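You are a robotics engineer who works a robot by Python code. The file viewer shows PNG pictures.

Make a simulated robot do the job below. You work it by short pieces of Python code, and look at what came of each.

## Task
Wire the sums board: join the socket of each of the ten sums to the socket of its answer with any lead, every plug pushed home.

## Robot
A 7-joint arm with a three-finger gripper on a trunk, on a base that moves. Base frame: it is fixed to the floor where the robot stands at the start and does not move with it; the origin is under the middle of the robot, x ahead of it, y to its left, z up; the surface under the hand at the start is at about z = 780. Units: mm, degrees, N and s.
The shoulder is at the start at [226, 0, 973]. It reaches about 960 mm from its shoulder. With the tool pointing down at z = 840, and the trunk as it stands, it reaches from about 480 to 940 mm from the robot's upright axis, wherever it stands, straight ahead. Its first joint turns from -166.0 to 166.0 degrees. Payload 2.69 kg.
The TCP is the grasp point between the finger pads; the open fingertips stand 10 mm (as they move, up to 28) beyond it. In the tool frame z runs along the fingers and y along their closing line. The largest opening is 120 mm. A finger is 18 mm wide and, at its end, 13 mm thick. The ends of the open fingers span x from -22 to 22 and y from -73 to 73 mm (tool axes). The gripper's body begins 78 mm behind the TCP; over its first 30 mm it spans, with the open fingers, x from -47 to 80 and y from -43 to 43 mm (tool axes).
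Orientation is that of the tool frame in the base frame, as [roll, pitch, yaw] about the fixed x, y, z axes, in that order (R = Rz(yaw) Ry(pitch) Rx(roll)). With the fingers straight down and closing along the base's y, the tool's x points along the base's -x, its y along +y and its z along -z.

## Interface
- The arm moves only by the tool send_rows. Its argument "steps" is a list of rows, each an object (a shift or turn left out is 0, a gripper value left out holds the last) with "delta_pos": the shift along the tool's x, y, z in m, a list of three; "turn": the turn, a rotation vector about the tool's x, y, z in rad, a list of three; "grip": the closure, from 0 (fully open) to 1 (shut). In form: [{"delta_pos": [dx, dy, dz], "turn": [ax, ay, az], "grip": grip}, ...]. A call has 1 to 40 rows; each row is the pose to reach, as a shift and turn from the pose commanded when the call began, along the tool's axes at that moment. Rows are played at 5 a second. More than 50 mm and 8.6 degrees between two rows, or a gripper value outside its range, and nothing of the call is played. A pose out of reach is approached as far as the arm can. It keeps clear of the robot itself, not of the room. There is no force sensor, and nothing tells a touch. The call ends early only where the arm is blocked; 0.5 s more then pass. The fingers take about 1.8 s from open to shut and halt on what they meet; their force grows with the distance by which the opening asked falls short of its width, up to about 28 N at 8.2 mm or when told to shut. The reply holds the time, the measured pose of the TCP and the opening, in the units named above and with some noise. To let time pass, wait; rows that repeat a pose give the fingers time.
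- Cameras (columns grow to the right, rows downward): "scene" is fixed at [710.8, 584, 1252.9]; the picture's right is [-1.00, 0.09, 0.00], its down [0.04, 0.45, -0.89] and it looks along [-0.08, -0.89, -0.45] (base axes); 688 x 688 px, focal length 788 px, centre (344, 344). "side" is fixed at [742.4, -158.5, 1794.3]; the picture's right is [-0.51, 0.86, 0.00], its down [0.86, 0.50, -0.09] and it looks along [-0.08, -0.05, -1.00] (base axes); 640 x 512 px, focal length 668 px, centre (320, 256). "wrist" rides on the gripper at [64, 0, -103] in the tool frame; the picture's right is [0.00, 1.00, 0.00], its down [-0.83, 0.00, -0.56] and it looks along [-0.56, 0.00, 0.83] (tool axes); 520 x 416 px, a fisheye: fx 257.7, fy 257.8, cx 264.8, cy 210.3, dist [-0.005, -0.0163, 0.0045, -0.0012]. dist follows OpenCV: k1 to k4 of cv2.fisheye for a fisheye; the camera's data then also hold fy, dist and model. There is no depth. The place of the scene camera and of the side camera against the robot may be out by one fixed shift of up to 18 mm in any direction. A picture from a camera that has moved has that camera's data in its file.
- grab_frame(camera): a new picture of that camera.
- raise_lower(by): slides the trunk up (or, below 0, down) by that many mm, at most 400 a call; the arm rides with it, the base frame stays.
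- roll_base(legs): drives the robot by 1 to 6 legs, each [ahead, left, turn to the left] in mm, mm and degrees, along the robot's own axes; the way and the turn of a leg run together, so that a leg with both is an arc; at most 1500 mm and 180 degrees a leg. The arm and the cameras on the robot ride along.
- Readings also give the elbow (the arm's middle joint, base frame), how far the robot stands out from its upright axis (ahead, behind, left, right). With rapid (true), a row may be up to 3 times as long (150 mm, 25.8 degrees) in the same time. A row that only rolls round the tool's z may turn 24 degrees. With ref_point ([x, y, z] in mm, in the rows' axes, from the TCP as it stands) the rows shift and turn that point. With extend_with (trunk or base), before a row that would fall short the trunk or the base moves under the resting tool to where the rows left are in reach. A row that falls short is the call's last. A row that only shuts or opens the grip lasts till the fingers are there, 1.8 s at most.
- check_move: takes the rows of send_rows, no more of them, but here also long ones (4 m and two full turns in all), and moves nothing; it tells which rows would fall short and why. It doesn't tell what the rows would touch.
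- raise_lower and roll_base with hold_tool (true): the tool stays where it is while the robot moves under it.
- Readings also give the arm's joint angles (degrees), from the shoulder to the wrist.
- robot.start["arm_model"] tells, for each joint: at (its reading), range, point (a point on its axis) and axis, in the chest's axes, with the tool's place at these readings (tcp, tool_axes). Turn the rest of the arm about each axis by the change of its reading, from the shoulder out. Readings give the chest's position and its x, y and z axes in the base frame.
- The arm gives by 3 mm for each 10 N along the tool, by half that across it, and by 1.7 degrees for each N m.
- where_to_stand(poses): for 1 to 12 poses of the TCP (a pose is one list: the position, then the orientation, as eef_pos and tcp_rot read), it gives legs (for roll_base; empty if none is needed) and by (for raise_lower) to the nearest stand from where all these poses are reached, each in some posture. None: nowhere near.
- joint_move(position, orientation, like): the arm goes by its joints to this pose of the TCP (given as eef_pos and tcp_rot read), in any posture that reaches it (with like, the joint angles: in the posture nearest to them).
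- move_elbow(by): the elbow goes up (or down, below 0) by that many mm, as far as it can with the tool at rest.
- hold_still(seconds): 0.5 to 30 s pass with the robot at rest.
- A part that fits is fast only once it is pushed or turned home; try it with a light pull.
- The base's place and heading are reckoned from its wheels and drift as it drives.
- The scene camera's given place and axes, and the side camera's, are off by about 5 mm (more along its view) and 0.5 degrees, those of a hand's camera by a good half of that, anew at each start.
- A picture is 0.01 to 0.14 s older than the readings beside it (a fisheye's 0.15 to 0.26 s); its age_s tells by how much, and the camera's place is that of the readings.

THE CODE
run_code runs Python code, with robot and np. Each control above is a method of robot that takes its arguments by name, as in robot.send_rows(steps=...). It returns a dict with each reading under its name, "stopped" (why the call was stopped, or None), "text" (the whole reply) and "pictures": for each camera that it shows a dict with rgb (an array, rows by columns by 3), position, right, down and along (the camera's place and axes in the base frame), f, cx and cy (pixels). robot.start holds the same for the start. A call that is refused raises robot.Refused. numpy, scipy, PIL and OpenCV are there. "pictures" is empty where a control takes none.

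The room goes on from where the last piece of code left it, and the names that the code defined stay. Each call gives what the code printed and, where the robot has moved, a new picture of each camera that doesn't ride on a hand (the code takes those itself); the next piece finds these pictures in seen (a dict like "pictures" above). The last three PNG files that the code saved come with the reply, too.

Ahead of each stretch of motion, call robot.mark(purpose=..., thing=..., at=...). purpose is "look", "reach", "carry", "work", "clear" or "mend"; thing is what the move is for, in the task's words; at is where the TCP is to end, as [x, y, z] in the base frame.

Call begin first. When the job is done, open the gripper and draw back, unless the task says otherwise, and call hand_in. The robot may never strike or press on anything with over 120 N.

Request:
begin()

```text
The code runs in /workdir/runs/start0.
time_s: 0.0
eef_pos: [526.4, -226.7, 1010.6]
tcp_rot: [-180.0, 0.0, -179.9]
width: 119.8
joint angles: [-24.9, 111.2, 60.3, 111.1, 58.1, 107.5, 83.1]
elbow: [537.5, 112.4, 1119.9]
trunk travel left (down, up): [-550.0, 63.0]
robot x, y, heading: [1.3, 1.1, -0.2]
stands out: [613.0, 306.0, 306.0, 310.0]
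chest position: [126.6, 0.2, 972.2]
chest axes: [[1.0, 0.0, 0.0], [0.0, 1.0, 0.0], [0.0, 0.0, 1.0]]
at 0 s; pictures: scene, side
```

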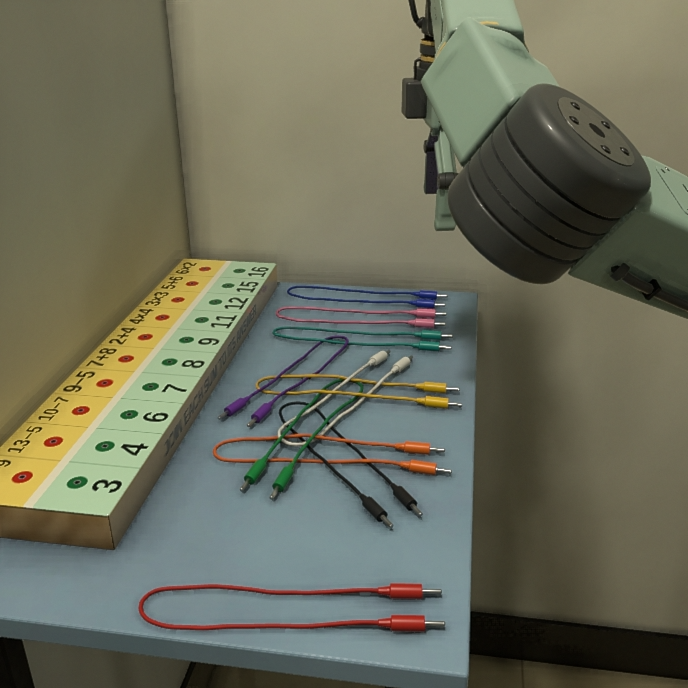

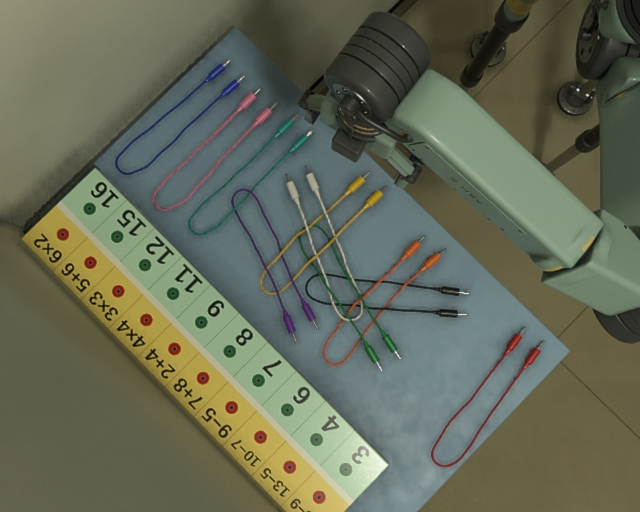

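```python
import cv2, json
from PIL import Image
s=robot.start
for k,v in s.items():
    if k!='pictures': print(k, v)
for c,p in s['pictures'].items():
    print(c,{k:v for k,v in p.items() if k!='rgb'})
r=robot.grab_frame(camera='wrist')
print(r['text'])
for c,p in r['pictures'].items():
    print(c,{k:v for k,v in p.items() if k!='rgb'})
def save(name,img,sc=1,box=None):
    if box is not None: img=img[box[1]:box[3],box[0]:box[2]]
    img=cv2.resize(img,None,fx=sc,fy=sc,interpolation=cv2.INTER_CUBIC)
    Image.fromarray(img).save(name)
save('w.png',r['pictures']['wrist']['rgb'],2)
save('side.png',s['pictures']['side']['rgb'],2.5)
save('scene.png',s['pictures']['scene']['rgb'],3,(0,240,500,660))
```

```text
stopped None
text time_s: 0.0
eef_pos: [526.4, -226.7, 1010.6]
tcp_rot: [-180.0, 0.0, -179.9]
width: 119.8
joint angles: [-24.9, 111.2, 60.3, 111.1, 58.1, 107.5, 83.1]
elbow: [537.5, 112.4, 1119.9]
trunk travel left (down, up): [-550.0, 63.0]
robot x, y, heading: [1.3, 1.1, -0.2]
stands out: [613.0, 306.0, 306.0, 310.0]
chest position: [126.6, 0.2, 972.2]
chest axes: [[1.0, 0.0, 0.0], [0.0, 1.0, 0.0], [0.0, 0.0, 1.0]]
time_s 0.0
eef_pos [526.4, -226.7, 1010.6]
tcp_rot [-180.0, 0.0, -179.9]
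width 119.8
joint angles [-24.9, 111.2, 60.3, 111.1, 58.1, 107.5, 83.1]
elbow [537.5, 112.4, 1119.9]
trunk travel left (down, up) [-550.0, 63.0]
robot x, y, heading [1.3, 1.1, -0.2]
stands out [613.0, 306.0, 306.0, 310.0]
chest position [126.6, 0.2, 972.2]
chest axes [[1.0, 0.0, 0.0], [0.0, 1.0, 0.0], [0.0, 0.0, 1.0]]
arm_model {'at': [-24.89, 111.17, 60.3, 111.13, 58.14, 107.48, 83.1], 'range': [[-164.0, 164.0], [-66.0, 124.0], [-147.0, 147.0], [2.0, 147.0], [-164.0, 164.0], [-115.0, 115.0], [-172.0, 172.0]], 'point': [[100.0, 0.0, 100.0], [100.0, 0.0, 0.0], [191.4, 42.4, 39.0], [411.7, 110.8, 146.3], [428.8, 3.7, 198.7], [400.6, -228.0, 272.4], [400.6, -228.1, 202.4]], 'axis': [[0.0, 0.0, -1.0], [0.4209, -0.9071, 0.0], [0.8459, 0.3925, 0.3611], [0.4931, -0.3174, -0.81], [-0.1153, -0.9467, 0.3008], [0.9927, -0.1209, -0.0001], [-0.0001, -0.0004, -1.0]], 'slides': [False, False, False, False, False, False, False], 'tcp': [400.6, -228.1, 37.0], 'tool_axes': [[-1.0, 0.0007, 0.0001], [0.0007, 1.0, -0.0004], [-0.0001, -0.0004, -1.0]]}
scene {'position': array([ 710.8,  584. , 1252.9]), 'right': array([-0.9959,  0.0908,  0.    ]), 'down': array([ 0.0407,  0.446 , -0.8941]), 'along': array([-0.0812, -0.8904, -0.4479]), 'f': 788.0, 'cx': 344.0, 'cy': 344.0, 'age_s': 0.016}
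wrist {'position': array([ 462.6, -229.3, 1112.8]), 'right': array([-0.0041,  1.    , -0.0015]), 'down': array([0.8315, 0.0043, 0.5554]), 'along': array([ 0.5554,  0.001 , -0.8315]), 'f': 257.7, 'cx': 264.8, 'cy': 210.3, 'fy': 257.8, 'dist': array([-0.005 , -0.0163,  0.0045, -0.0012]), 'model': 'fisheye', 'age_s': 0.179}
side {'position': array([ 742.4, -158.5, 1794.3]), 'right': array([-0.5064,  0.8623,  0.    ]), 'down': array([ 0.8587,  0.5042, -0.0917]), 'along': array([-0.0791, -0.0464, -0.9958]), 'f': 667.7, 'cx': 320.0, 'cy': 256.0, 'age_s': 0.046}
taken
wrist {'position': array([ 462.6, -229.3, 1112.8]), 'right': array([-0.0041,  1.    , -0.0015]), 'down': array([0.8315, 0.0043, 0.5554]), 'along': array([ 0.5554,  0.001 , -0.8315]), 'f': 257.7, 'cx': 264.8, 'cy': 210.3, 'fy': 257.8, 'dist': array([-0.005 , -0.0163,  0.0045, -0.0012]), 'model': 'fisheye', 'age_s': 0.179}
at 0 s; pictures: w.png, side.png, scene.png
```

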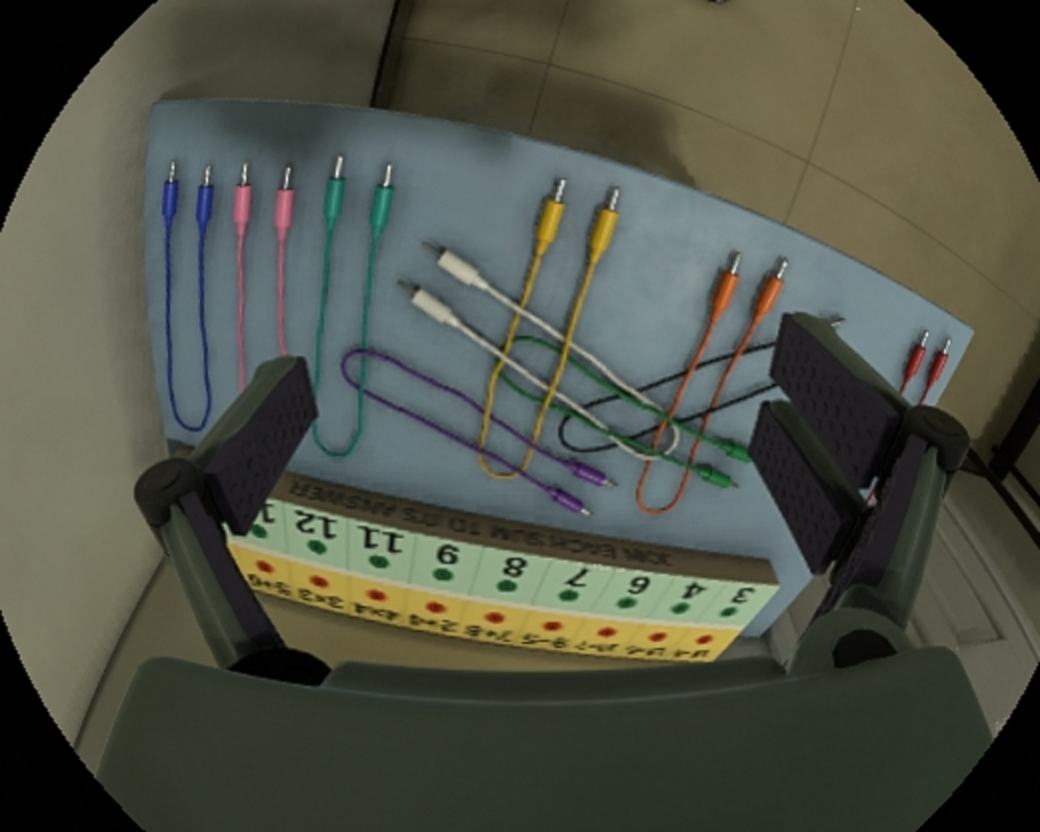

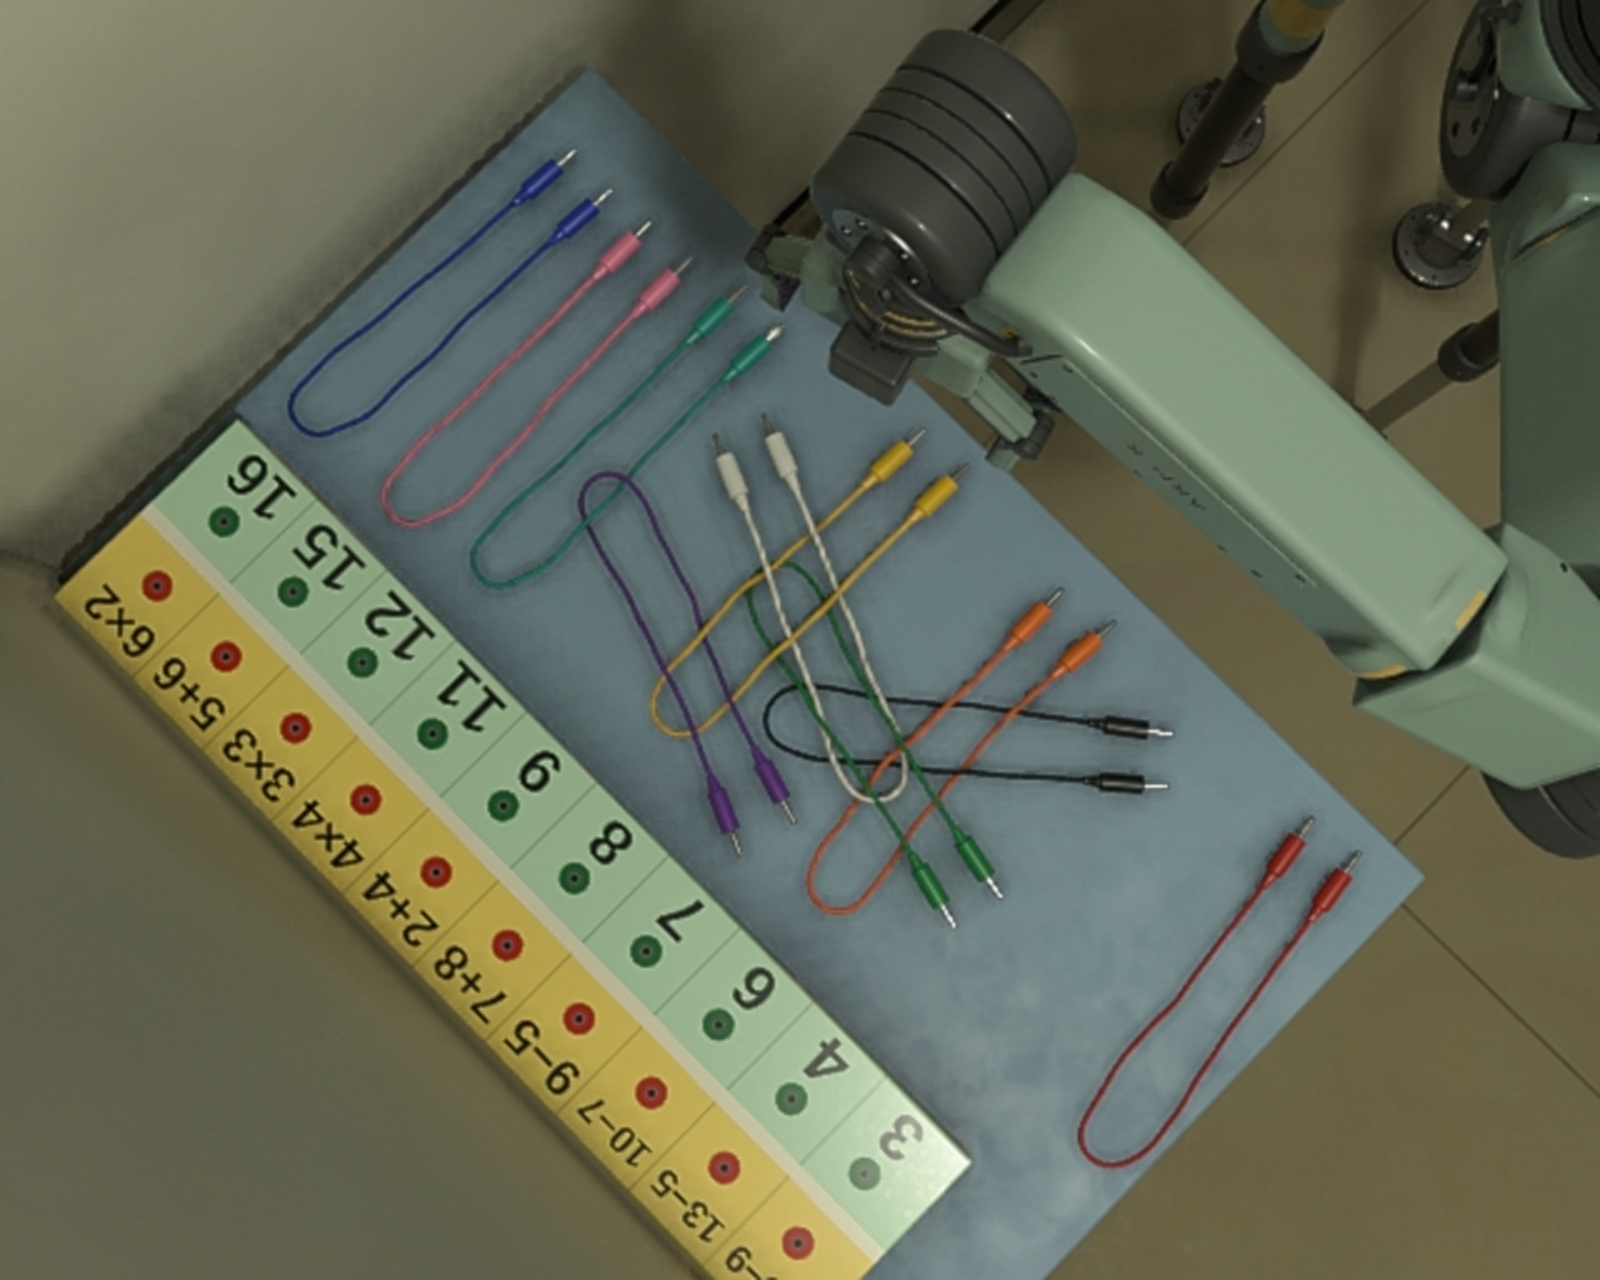

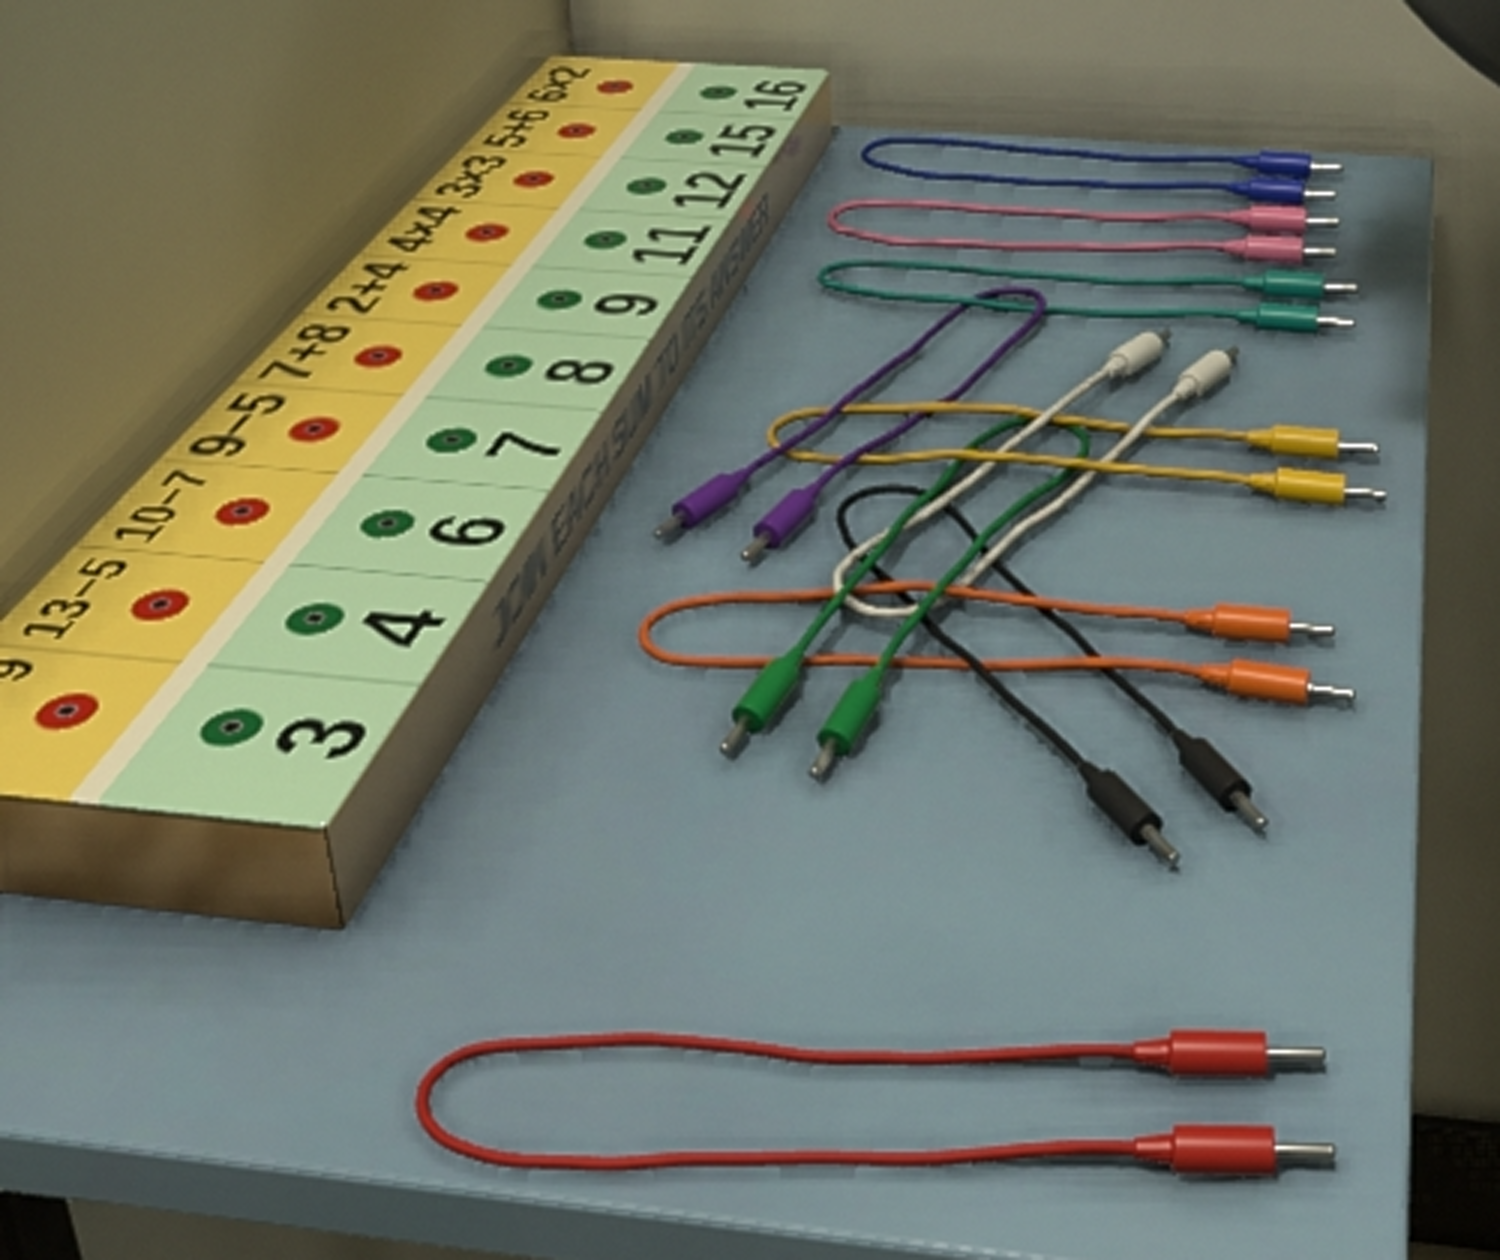

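```python
from scipy.spatial.transform import Rotation as Rot
from scipy.optimize import least_squares
np.set_printoptions(precision=2,suppress=True,linewidth=160)
def camR(p):
    M=np.array([p['right'],p['down'],p['along']],float).T
    u,_,vt=np.linalg.svd(M); return u@vt
def proj(p,X):
    X=np.atleast_2d(X).astype(float); Q=(X-p['position'])@camR(p)
    if p.get('model')=='fisheye':
        rr=np.hypot(Q[:,0],Q[:,1])+1e-12; th=np.arctan2(rr,Q[:,2]); k=p['dist']
        td=th*(1+k[0]*th**2+k[1]*th**4+k[2]*th**6+k[3]*th**8)
        return np.c_[p['cx']+p['f']*td*Q[:,0]/rr,p['cy']+p['fy']*td*Q[:,1]/rr]
    return np.c_[p['cx']+p['f']*Q[:,0]/Q[:,2],p['cy']+p['f']*Q[:,1]/Q[:,2]]
def ray(p,uv):
    uv=np.atleast_2d(uv).astype(float)
    x=(uv[:,0]-p['cx'])/p['f']; y=(uv[:,1]-p['cy'])/p.get('fy',p['f'])
    if p.get('model')=='fisheye':
        td=np.hypot(x,y)+1e-12; th=td.copy(); k=p['dist']
        for _ in range(20): th=td/(1+k[0]*th**2+k[1]*th**4+k[2]*th**6+k[3]*th**8)
        d=np.c_[np.sin(th)*x/td,np.sin(th)*y/td,np.cos(th)]
    else:
        d=np.c_[x,y,np.ones_like(x)]; d/=np.linalg.norm(d,axis=1)[:,None]
    return d@camR(p).T
def onz(p,uv,z):
    d=ray(p,uv); t=(z-p['position'][2])/d[:,2]; return p['position']+d*t[:,None]
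def tri(obs):
    A=np.zeros((3,3));b=np.zeros(3)
    for p,uv in obs:
        d=ray(p,uv)[0]; M=np.eye(3)-np.outer(d,d); A+=M; b+=M@p['position']
    X=np.linalg.solve(A,b); return X,[np.round(proj(p,X)[0]-uv,1) for p,uv in obs]
def avg(cam,n=6):
    ps=[robot.grab_frame(camera=cam)['pictures'][cam] for _ in range(n)]
    p=dict(ps[-1]); p['rgb']=np.mean([q['rgb'].astype(float) for q in ps],0).round().astype(np.uint8)
    for k in ('position','right','down','along'): p[k]=np.mean([q[k] for q in ps],0)
    return p,ps
SC0,_=avg('scene'); SD0,_=avg('side'); W0,ps=avg('wrist')
for q in ps: print(q['position'],np.round(q['along']*1000,1))
print(robot.grab_frame(camera='wrist').keys())
save('side.png',SD0['rgb'],6,(220,150,480,390))
save('scene.png',SC0['rgb'],8,(330,560,480,660))
save('w.png',W0['rgb'],5,(170,100,420,340))
```

```text
[ 462.6 -229.3 1112.8] [ 555.4    1.  -831.5]
[ 462.6 -229.3 1112.8] [ 555.4    1.  -831.5]
[ 462.6 -229.3 1112.8] [ 555.4    1.  -831.5]
[ 462.6 -229.3 1112.8] [ 555.4    1.  -831.5]
[ 462.6 -229.3 1112.8] [ 555.4    1.  -831.5]
[ 462.6 -229.3 1112.8] [ 555.4    1.  -831.5]
dict_keys(['stopped', 'text', 'taken', 'pictures'])
at 0 s; pictures: side.png, scene.png, w.png
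```

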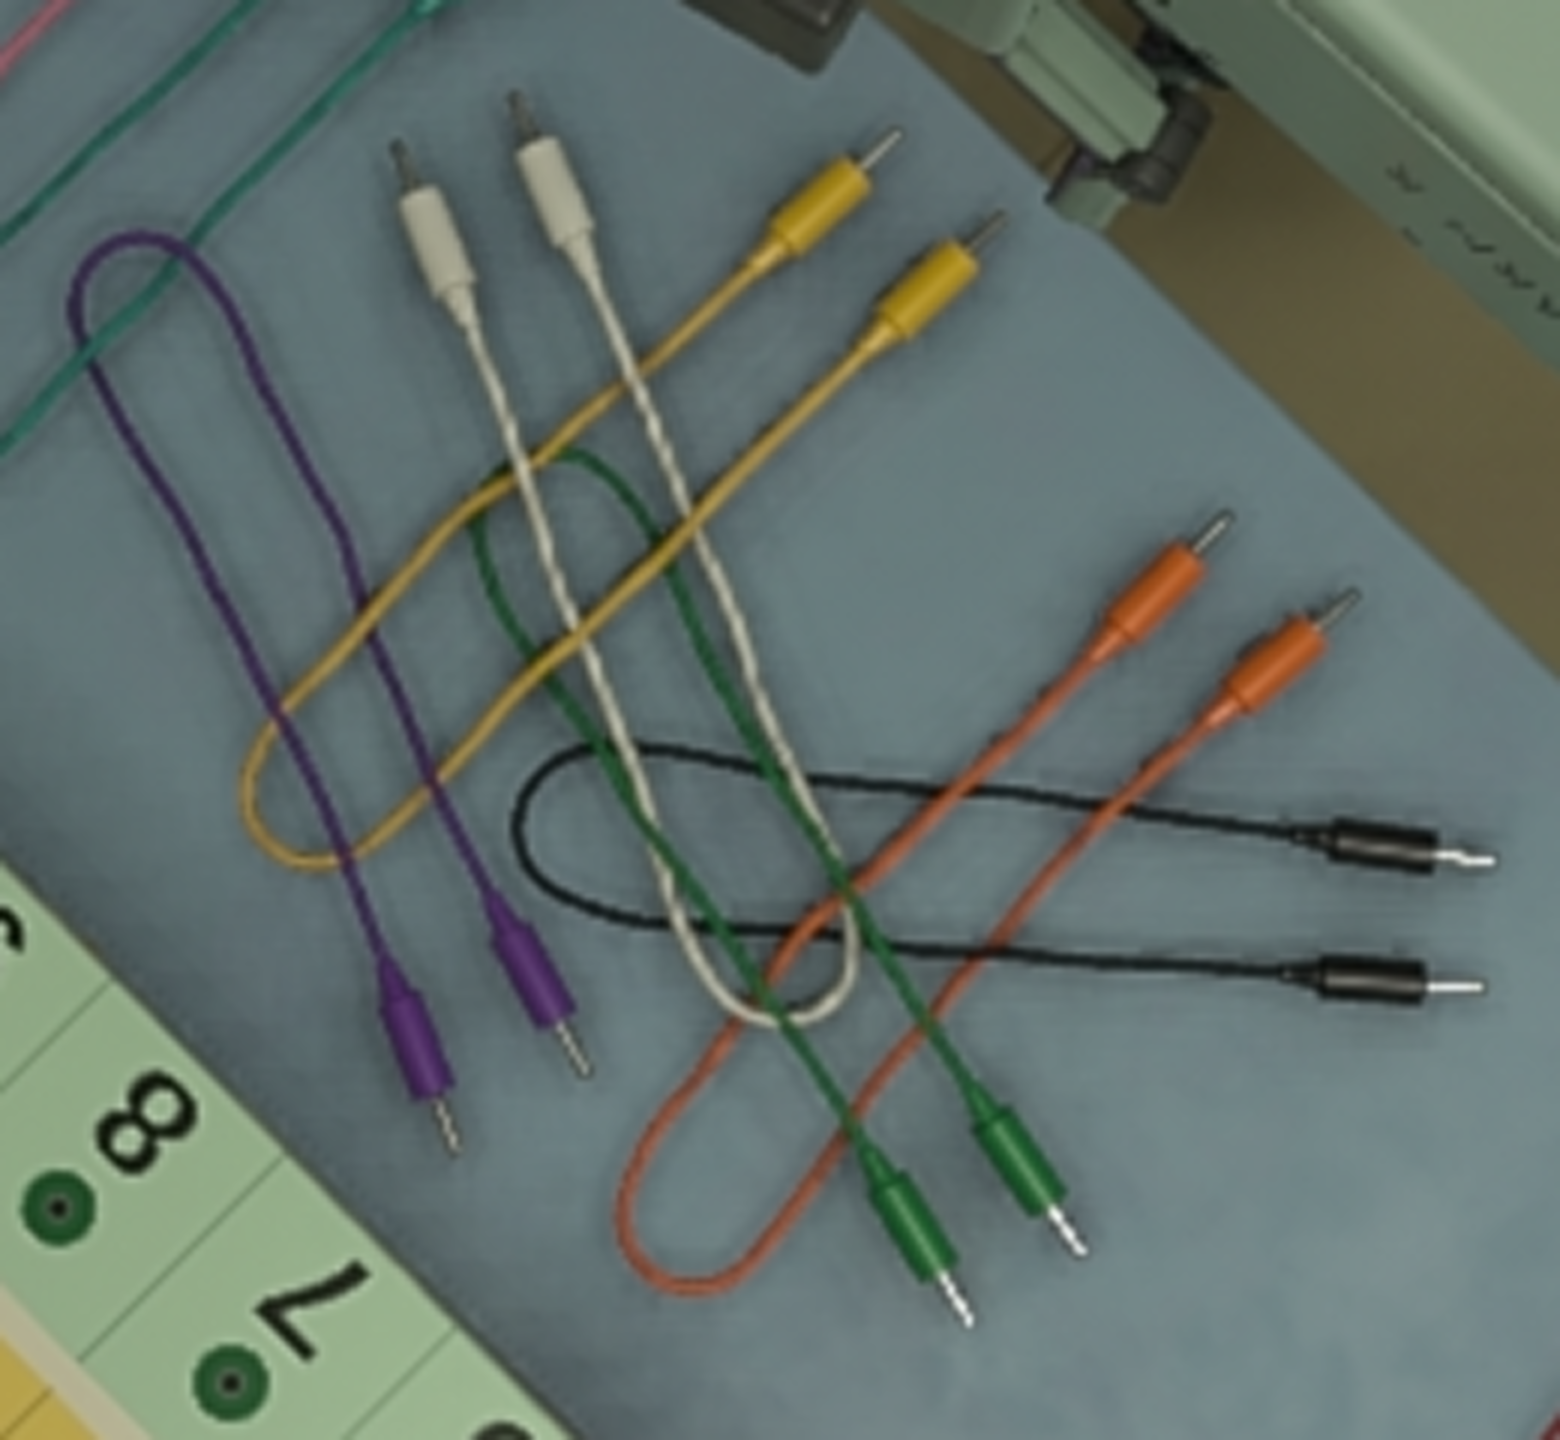

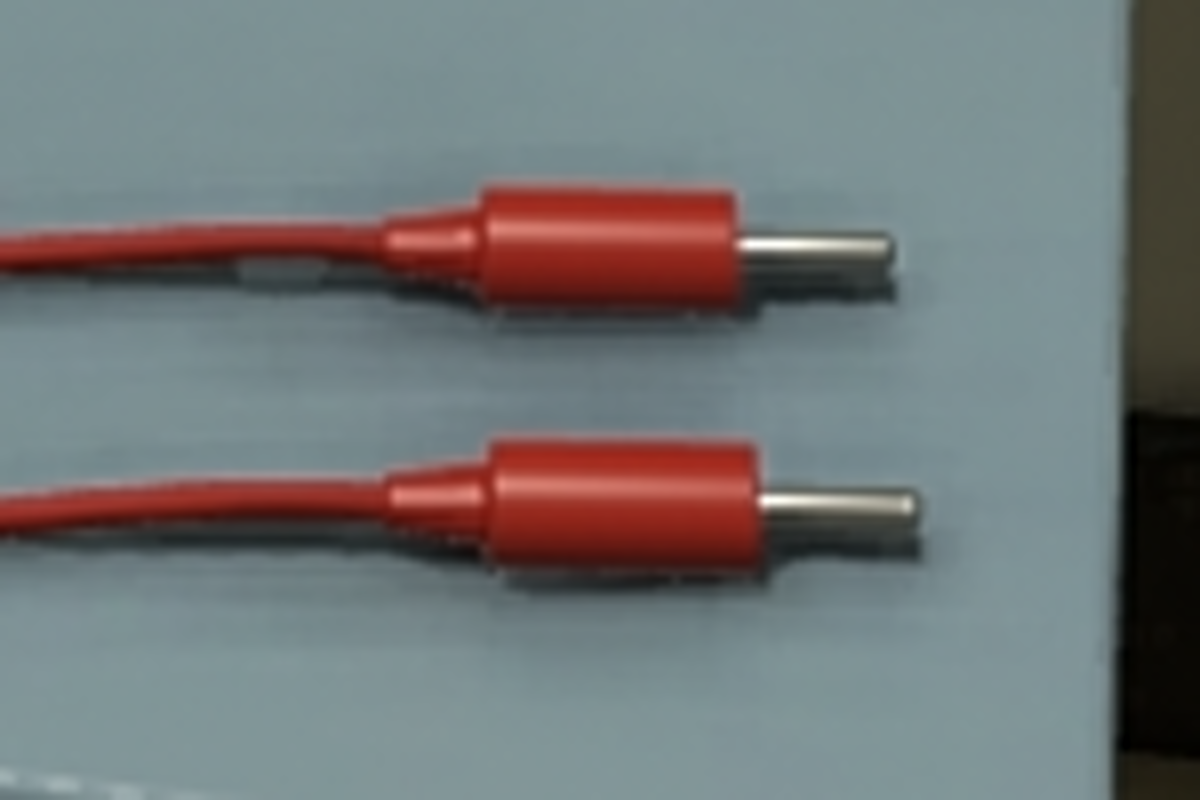

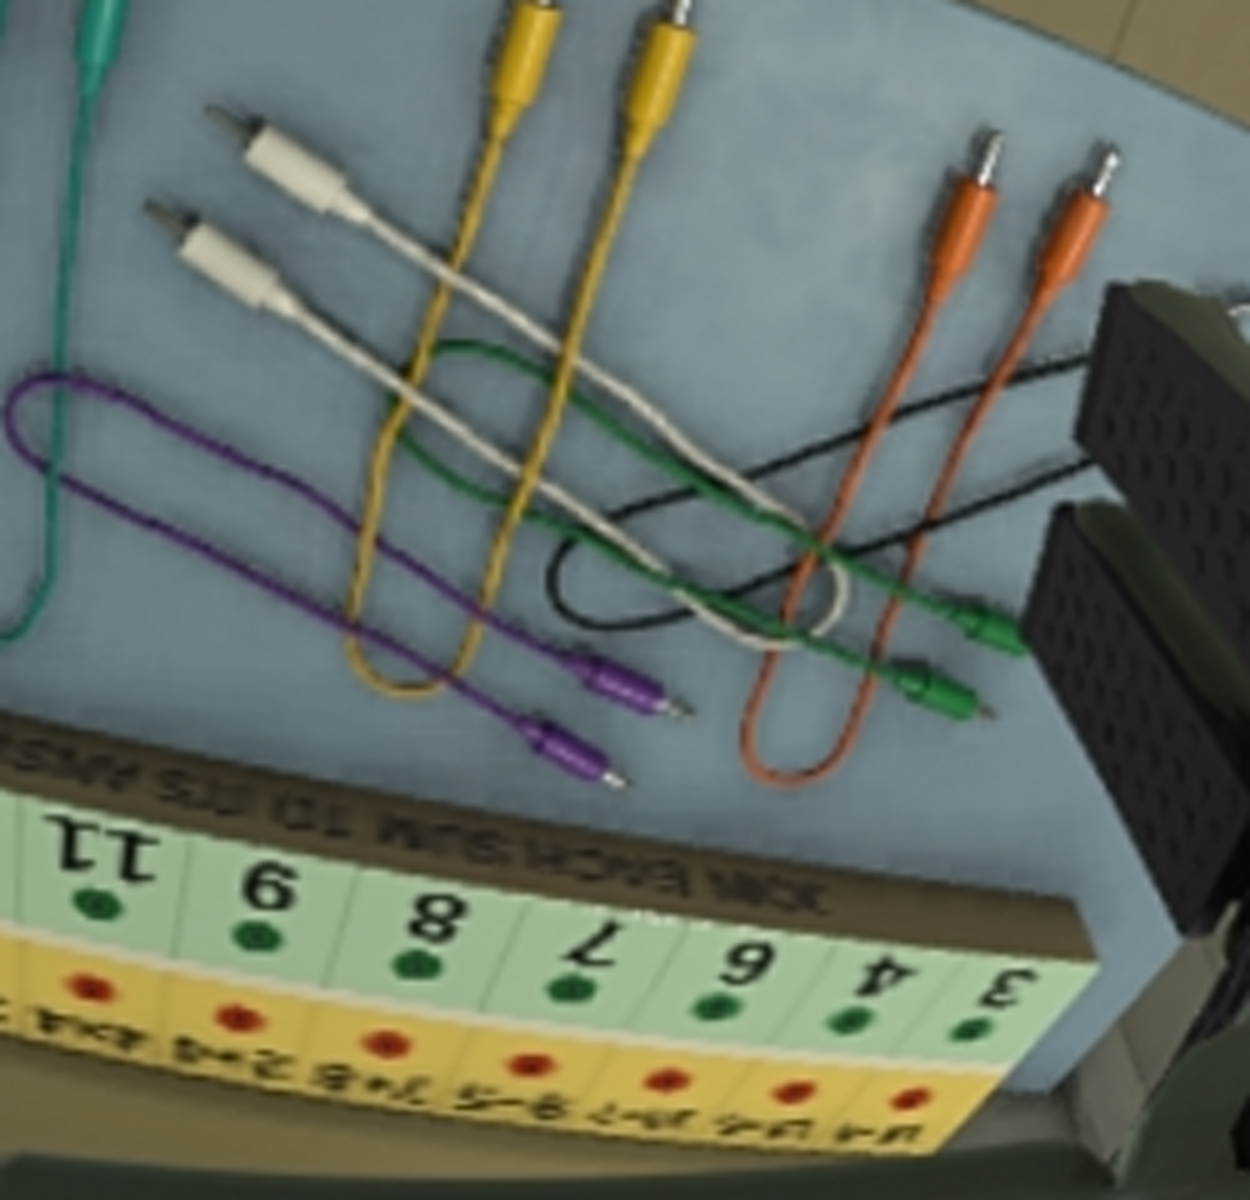

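```python
def blob(img,uv,r,kind):
    # centroid of a socket ring against its local background
    u,v=int(round(uv[0])),int(round(uv[1])); R=int(r)
    y0,x0=max(v-R,0),max(u-R,0)
    pa=img[y0:v+R+1,x0:u+R+1].astype(float)
    ch=pa[...,1] if kind=='S' else pa[...,0]
    bg=np.percentile(ch,80); fg=np.percentile(ch,12)
    w=np.clip((bg-ch)/(bg-fg+1e-6),0,1)
    n,lab=cv2.connectedComponents((w>0.5).astype(np.uint8))
    yy,xx=np.mgrid[:pa.shape[0],:pa.shape[1]]
    d=np.hypot(xx+x0-uv[0],yy+y0-uv[1]); d[lab==0]=1e9
    l=lab.flat[d.argmin()]; m=(lab==l).astype(np.uint8)
    cs,_=cv2.findContours(m,cv2.RETR_EXTERNAL,cv2.CHAIN_APPROX_NONE); cv2.drawContours(m,cs,-1,1,-1)
    er=cv2.erode(m,np.ones((3,3),np.uint8)); di=cv2.dilate(m,np.ones((3,3),np.uint8))
    w=np.where(er>0,1,w*di)
    return np.array([(w*xx).sum()/w.sum()+x0,(w*yy).sum()/w.sum()+y0]),w.sum()
sdS=np.array([(797,1243),(723,1167),(651,1092),(578,1018),(507,945),(436,872),(365,800),(295,728),(225,657),(157,586)])/2.5-.3
sdA=np.array([(864,1173),(791,1098),(718,1024),(646,951),(574,878),(502,805),(432,733),(362,662),(292,591),(224,521)])/2.5-.3
scS=np.array([(66,711),(160,605),(242,511),(313,429),(378,356),(435,291),(486,232),(533,179),(576,131),(614,87)])/3+[-.3,239.7]
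scA=np.array([(231,727),(314,619),(387,523),(451,440),(508,366),(559,299),(605,240),(646,186),(683,136),(717,93)])/3+[-.3,239.7]
wS=np.array([(704,638),(657,637),(607,632),(552,626),(494,618),(435,607),(376,595),(318,581),(264,566)])/2-.25
wA=np.array([(728,611),(680,608),(626,603),(568,595),(507,586),(443,575),(379,562),(317,547)])/2-.25
O={}
for nm,p,S,A,r in (('side',SD0,sdS,sdA,10),('scene',SC0,scS,scA,14),('wrist',W0,wS,wA,7)):
    for k,L in (('S',S),('A',A)):
        for i,uv in enumerate(L):
            rr=r if nm!='scene' else 14-i*0.7
            c,a=blob(p['rgb'],uv,rr,k); O[(nm,k,i)]=c
            if np.linalg.norm(c-uv)>1: print('off',nm,k,i,c-uv)
for k in 'SA':
    for i in range(10):
        X,e=tri([(SD0,O[('side',k,i)]),(SC0,O[('scene',k,i)])])
        print(k,i,X,e, onz(W0,O[('wrist',k,i)],X[2]) if ('wrist',k,i) in O else '')
def T2(a,b): return tri([(SD0,np.array(a)/2.5-.3),(SC0,np.array(b)/3+[-.3,239.7])])
print('board corner',T2((970,1162),(328,823)),T2((240,421),(826,70)),T2((56,595),(552,57)))
print('table corner',T2((588,68),(1434,158)))
for n,a,b in [('red1tip',(1312,819),(1325,1054)),('red2tip',(1358,853),(1335,1153)),('blue1',(575,151),(1341,166)),('blue2',(610,191),(1336,193)),('or1',(1062,590),(1334,629)),('or2',(1114,622),(1354,694)),('pur1',(740,854),(658,537)),('gr1',(954,927),(724,751))]:
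    print(n,T2(a,b))
```

```text
S 0 [956.78 -33.1  820.15] [array([ 1.1, -3.5]), array([-5.7, -0.1])] [[948.05 -34.7  820.15]]
S 1 [942.08 -90.17 820.27] [array([ 1.1, -3.3]), array([-5.2, -0.1])] [[933.83 -92.15 820.27]]
S 2 [ 927.21 -147.3   820.47] [array([ 1.2, -3.3]), array([-4.8, -0.1])] [[ 918.63 -149.11  820.47]]
S 3 [ 912.48 -204.33  820.64] [array([ 1.3, -3.2]), array([-4.4, -0.1])] [[ 904.46 -206.04  820.64]]
S 4 [ 897.74 -261.24  820.87] [array([ 1.4, -3.1]), array([-4.1, -0.1])] [[ 889.37 -263.12  820.87]]
S 5 [ 882.98 -318.42  820.97] [array([ 1.4, -3. ]), array([-3.9, -0.1])] [[ 875.01 -320.07  820.97]]
S 6 [ 868.24 -375.33  821.14] [array([ 1.4, -2.9]), array([-3.6, -0.1])] [[ 860.25 -377.08  821.14]]
S 7 [ 853.55 -432.4   821.28] [array([ 1.5, -2.8]), array([-3.4, -0. ])] [[ 845.82 -433.86  821.28]]
S 8 [ 838.73 -489.47  821.56] [array([ 1.5, -2.8]), array([-3.2, -0. ])] [[ 830.98 -490.48  821.56]]
S 9 [ 824.04 -546.46  821.62] [array([ 1.5, -2.7]), array([-3.,  0.])] 
A 0 [904.66 -19.78 820.24] [array([ 1.2, -3.4]), array([-5.7, -0. ])] [[895.72 -21.43 820.24]]
A 1 [889.77 -76.6  820.54] [array([ 1.2, -3.2]), array([-5.1, -0. ])] [[880.95 -78.8  820.54]]
A 2 [ 874.94 -133.64  820.8 ] [array([ 1.3, -3.1]), array([-4.7, -0. ])] [[ 866.26 -136.04  820.8 ]]
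A 3 [ 860.23 -190.6   820.97] [array([ 1.3, -3. ]), array([-4.3, -0. ])] [[ 851.57 -192.87  820.97]]
A 4 [ 845.5  -247.65  821.13] [array([ 1.4, -3. ]), array([-4.1,  0. ])] [[ 836.7  -249.67  821.13]]
A 5 [ 830.78 -304.72  821.26] [array([ 1.4, -2.9]), array([-3.8,  0. ])] [[ 822.41 -306.62  821.26]]
A 6 [ 815.98 -361.71  821.49] [array([ 1.5, -2.8]), array([-3.6,  0. ])] [[ 808.18 -363.37  821.49]]
A 7 [ 801.3  -418.7   821.63] [array([ 1.5, -2.8]), array([-3.4,  0.1])] [[ 793.53 -420.12  821.63]]
A 8 [ 786.46 -475.8   821.87] [array([ 1.5, -2.7]), array([-3.2,  0.1])] 
A 9 [ 771.89 -532.81  821.9 ] [array([ 1.5, -2.6]), array([-3. ,  0.1])] 
board corner (array([867.95,  29.26, 820.3 ]), [array([ 1.3, -3.7]), array([-6.6,  0.1])]) (array([ 716.8 , -556.01,  822.93]), [array([ 1.3, -2.2]), array([-2.5,  0.2])]) (array([ 859.08, -594.88,  820.69]), [array([ 1.4, -2.5]), array([-2.7, -0. ])])
table corner (array([ 412.51, -503.2 ,  783.78]), [array([ 2.2, -3. ]), array([-3.7,  0.8])])
red1tip (array([594.49, 113.64, 789.26]), [array([ 2.2, -2.9]), array([-6.8,  0.8])])
red2tip (array([598.44, 147.33, 788.41]), [array([ 2.1, -2.8]), array([-6.7,  0.8])])
blue1 (array([ 465.31, -480.06,  791.44]), [array([ 2. , -2.8]), array([-3.5,  0.6])])
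blue2 (array([ 475.27, -448.21,  791.01]), [array([ 2.3, -3.2]), array([-4.1,  0.7])])
or1 (array([550.71, -83.81, 789.76]), [array([ 2. , -2.7]), array([-4.9,  0.7])])
or2 (array([551.6 , -46.92, 789.02]), [array([ 2. , -2.7]), array([-5.1,  0.7])])
pur1 (array([ 786.48, -172.21,  785.96]), [array([ 1.5, -3. ]), array([-4.6,  0.2])])
gr1 (array([758.91, -39.9 , 785.79]), [array([ 1.6, -3.1]), array([-5.3,  0.3])])
at 0 s; pictures: none, as the robot has not moved
```

```python
save('a.png',SC0['rgb'],14,(5,435,120,505))
save('b.png',SC0['rgb'],5,(380,0,560,250))
save('c.png',W0['rgb'],3,(40,130,500,400))
```

```text
at 0 s; pictures: a.png, b.png, c.png
```

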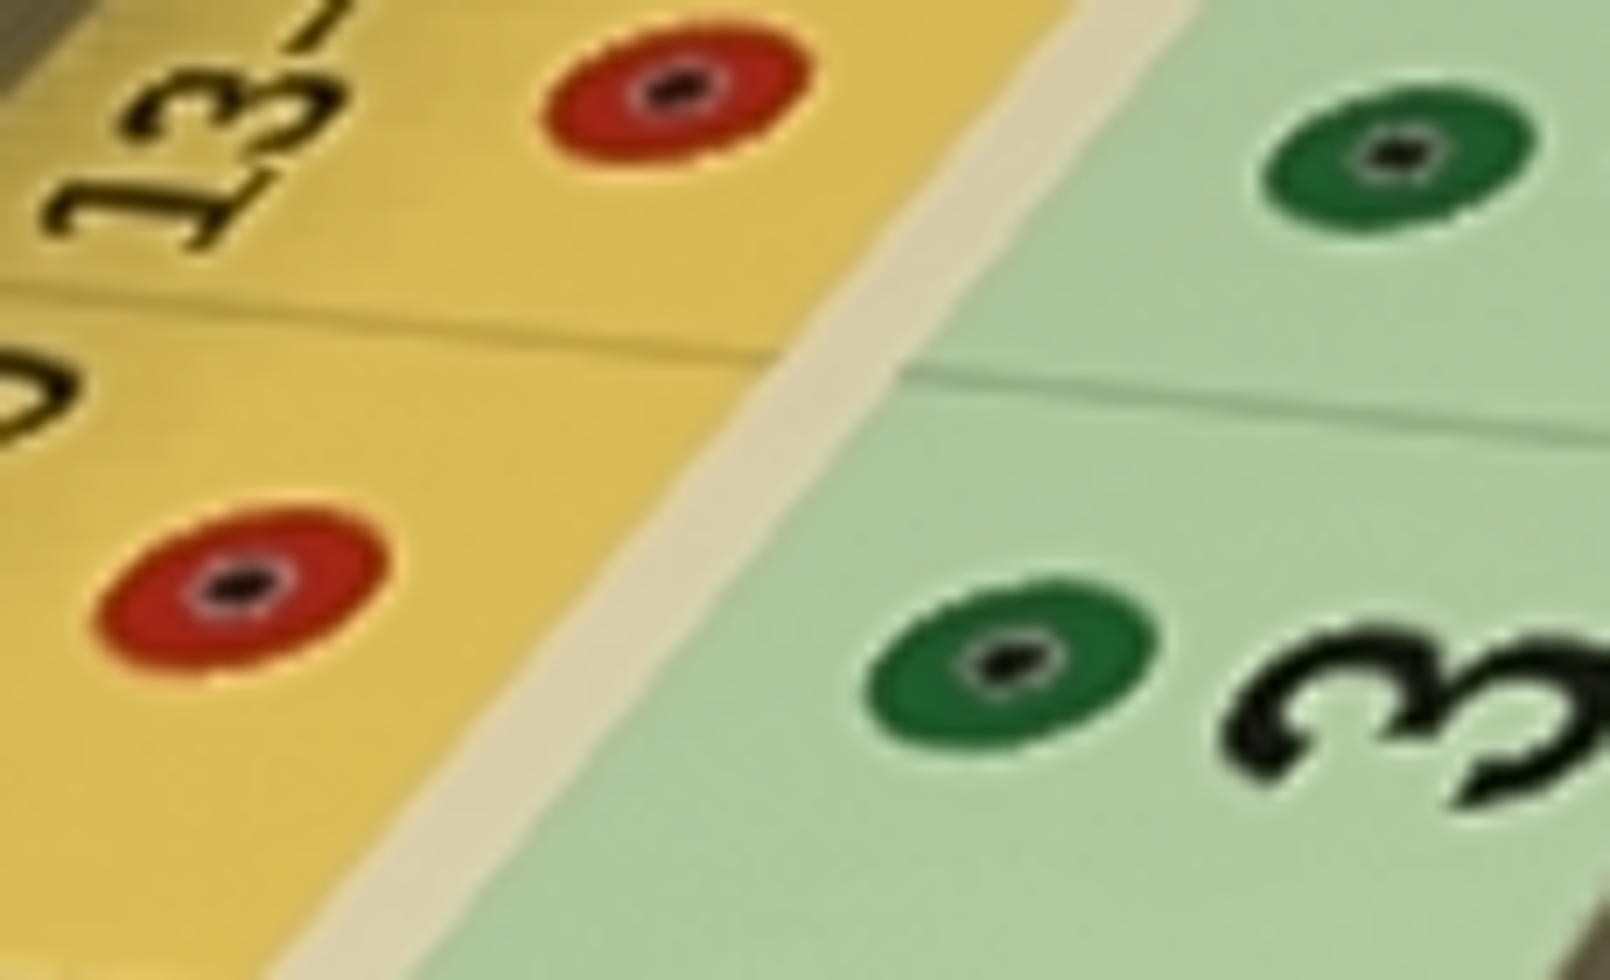

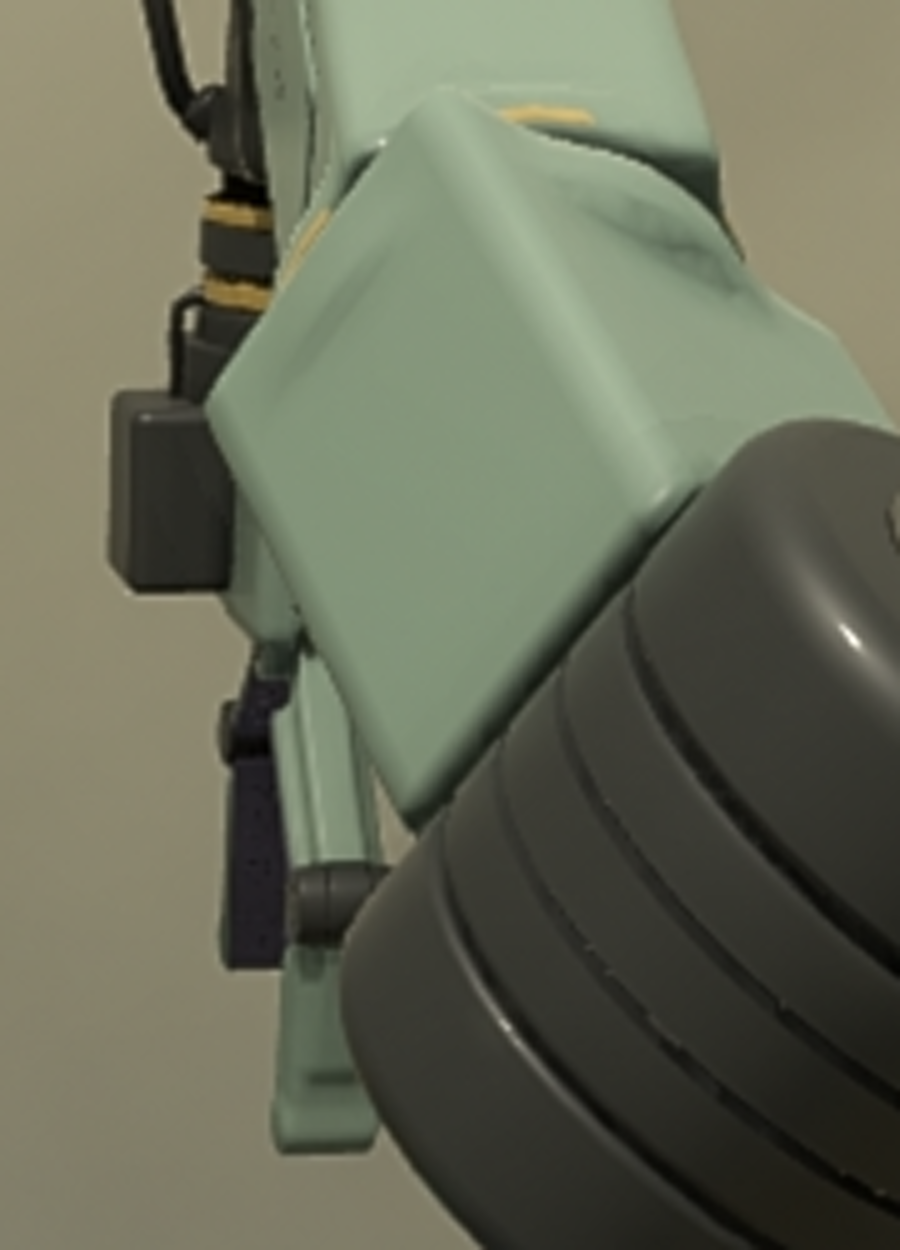

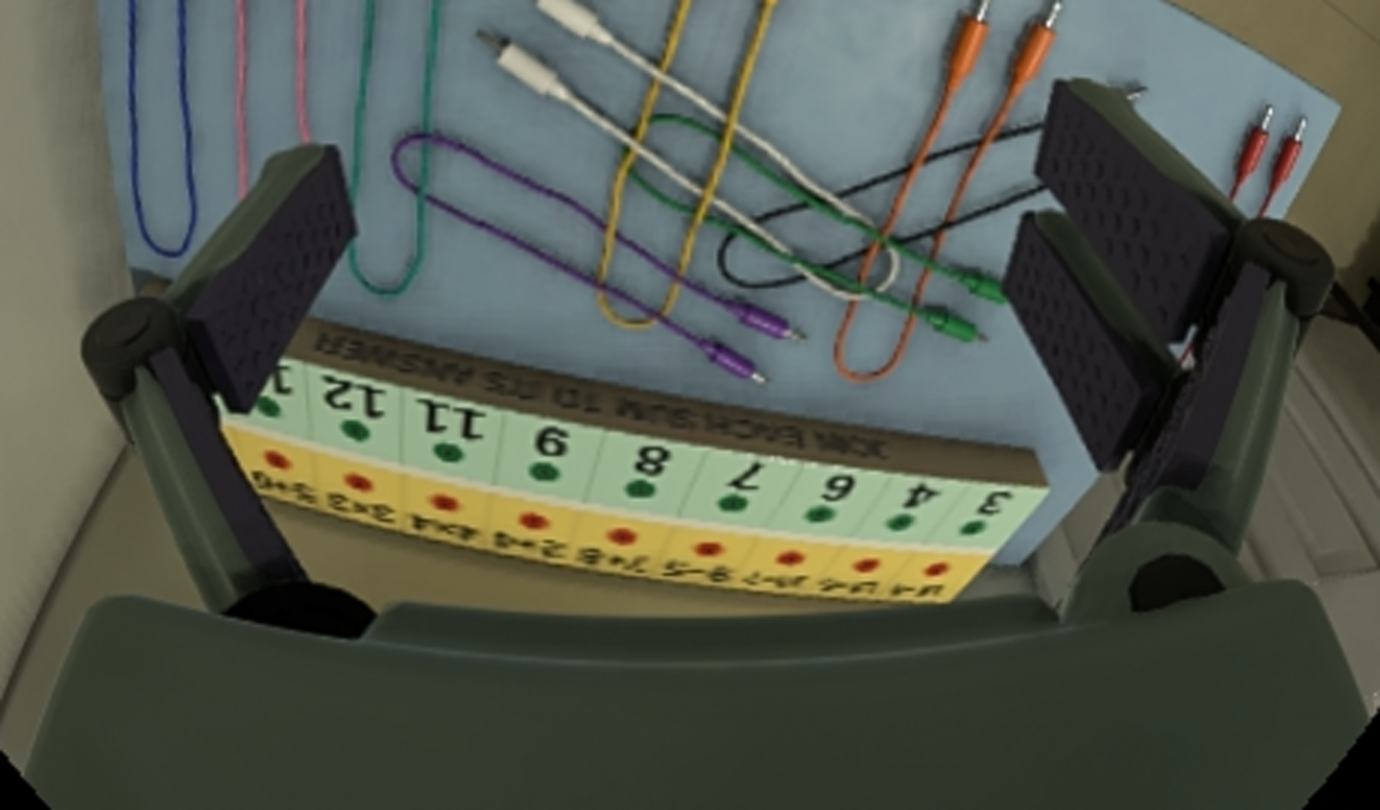

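```python
def Rof(rpy): return Rot.from_euler('xyz',rpy,degrees=True).as_matrix()
def rpy(R): return Rot.from_matrix(R).as_euler('xyz',degrees=True)
R0=Rof(s['tcp_rot']); P0=np.array(s['eef_pos'])
print('cam in tool',(W0['position']-P0)@R0, '\n',np.round(R0.T@camR(W0),4))
WT=dict(W0); WT['position']=np.array([64,0,-103.]); M=R0.T@camR(W0); WT['right'],WT['down'],WT['along']=M.T
def ony(uv,y):
    d=ray(WT,uv)[0]; t=(y-WT['position'][1])/d[1]; return WT['position']+d*t
f=lambda a:(np.array(a)+.5)/3-.5+[40,130]
for n,a,y in [('L tip+x',(337,146),-60),('L tip-x',(357,232),-60),('L base-x',(248,412),-60),('L base+x',(203,322),-60),
   ('R1 tip+x',(1056,82),60),('R1 tip-x',(1035,177),60),('R1 base-x',(1170,342),60),('R1 base+x',(1215,235),60),
   ('R2 tip+x',(1023,214),60),('R2 tip-x',(1004,283),60),('R2 base-x',(1103,470),60),('R2 base+x',(1150,383),60)]:
    print(n,ony(f(a),y))
def onx(uv,x):
    d=ray(WT,uv)[0]; t=(x-WT['position'][0])/d[0]; return WT['position']+d*t
for n,a,x in [('L joint',(125,328),12),('R joint',(1285,245),25),('R base',(1178,590),28),('L base',(295,630),14),('L outer tip',(275,152),9),('R outer tip',(1115,90),22)]:
    print(n,onx(f(a),x))
import inspect
print([m for m in dir(robot) if not m.startswith('_')])
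```

```text
cam in tool [  63.8    -2.49 -102.2 ] 
 [[ 0.   -0.83 -0.56]
 [ 1.    0.    0.  ]
 [ 0.   -0.56  0.83]]
L tip+x [  7.36 -60.    12.07]
L tip-x [-10.77 -60.    11.99]
L base-x [ -8.82 -60.   -37.3 ]
L base+x [  8.26 -60.   -38.17]
R1 tip+x [24.12 60.    2.43]
R1 tip-x [ 7.03 60.    2.09]
R1 base-x [  9.9   60.   -43.54]
R1 base+x [ 25.39  60.   -43.51]
R2 tip+x [-0.76 60.    2.92]
R2 tip-x [-15.49  60.     2.81]
R2 base-x [-14.19  60.   -43.14]
R2 base+x [  3.    60.   -43.45]
L joint [ 12.   -67.81 -44.59]
R joint [ 25.   71.4 -44.9]
R base [ 28.    29.27 -85.37]
L base [ 14.   -28.02 -79.9 ]
L outer tip [  9.   -70.33   7.39]
R outer tip [22.   74.63  6.71]
['Refused', 'start']
at 0 s; pictures: none, as the robot has not moved
```

```python
import time
def gam(img,g=0.6): return (255*(img/255.)**g).astype(np.uint8)
def grid(img,box,sc,step=10):
    im=cv2.resize(img[box[1]:box[3],box[0]:box[2]],None,fx=sc,fy=sc,interpolation=cv2.INTER_CUBIC).copy()
    for x in range((box[0]//step+1)*step,box[2],step):
        X=int((x-box[0]+.5)*sc); cv2.line(im,(X,0),(X,8),(255,255,0),1); cv2.putText(im,str(x),(X-12,20),0,.4,(255,255,0),1)
    for y in range((box[1]//step+1)*step,box[3],step):
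        Y=int((y-box[1]+.5)*sc); cv2.line(im,(0,Y),(8,Y),(255,255,0),1); cv2.putText(im,str(y),(10,Y+4),0,.4,(255,255,0),1)
    return im
a=grid(gam(W0['rgb']),(90,150,170,290),9); b=grid(gam(W0['rgb']),(365,150,455,290),9)
Image.fromarray(np.hstack([a,b])).save('a.png')
yawB=np.degrees(np.arctan2(-(956.78-824.04),546.46-33.1)); print(yawB)
def topview(p,z,ur=(500,1000),vr=(-430,340),sc=2,yaw=None):
    c,s_=np.cos(np.radians(yawB)),np.sin(np.radians(yawB))
    uu,vv=np.meshgrid(np.arange(ur[1],ur[0],-1/sc),np.arange(vr[1],vr[0],-1/sc),indexing='ij')
    X=np.c_[(c*uu-s_*vv).ravel(),(s_*uu+c*vv).ravel(),np.full(uu.size,z)]
    q=proj(p,X).astype(np.float32).reshape(*uu.shape,2)
    im=cv2.remap(p['rgb'],q[...,0],q[...,1],cv2.INTER_CUBIC)
    st=50 if sc<=3 else 10
    for u in range(int(np.ceil(ur[0]/st))*st,int(ur[1]),st):
        Y=int((ur[1]-u)*sc); cv2.line(im,(0,Y),(8,Y),(255,255,0),1); cv2.putText(im,str(u),(10,Y+4),0,.4,(255,255,0),1)
    for v in range(int(np.ceil(vr[0]/st))*st,int(vr[1]),st):
        X_=int((vr[1]-v)*sc); cv2.line(im,(X_,0),(X_,8),(255,255,0),1); cv2.putText(im,str(v),(X_-12,20),0,.4,(255,255,0),1)
    return im
Image.fromarray(topview(SD0,784)).save('b.png')
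Image.fromarray(topview(W0,782)).save('c.png')
```

```text
-14.49749731471705
at 0 s; pictures: a.png, b.png, c.png
```

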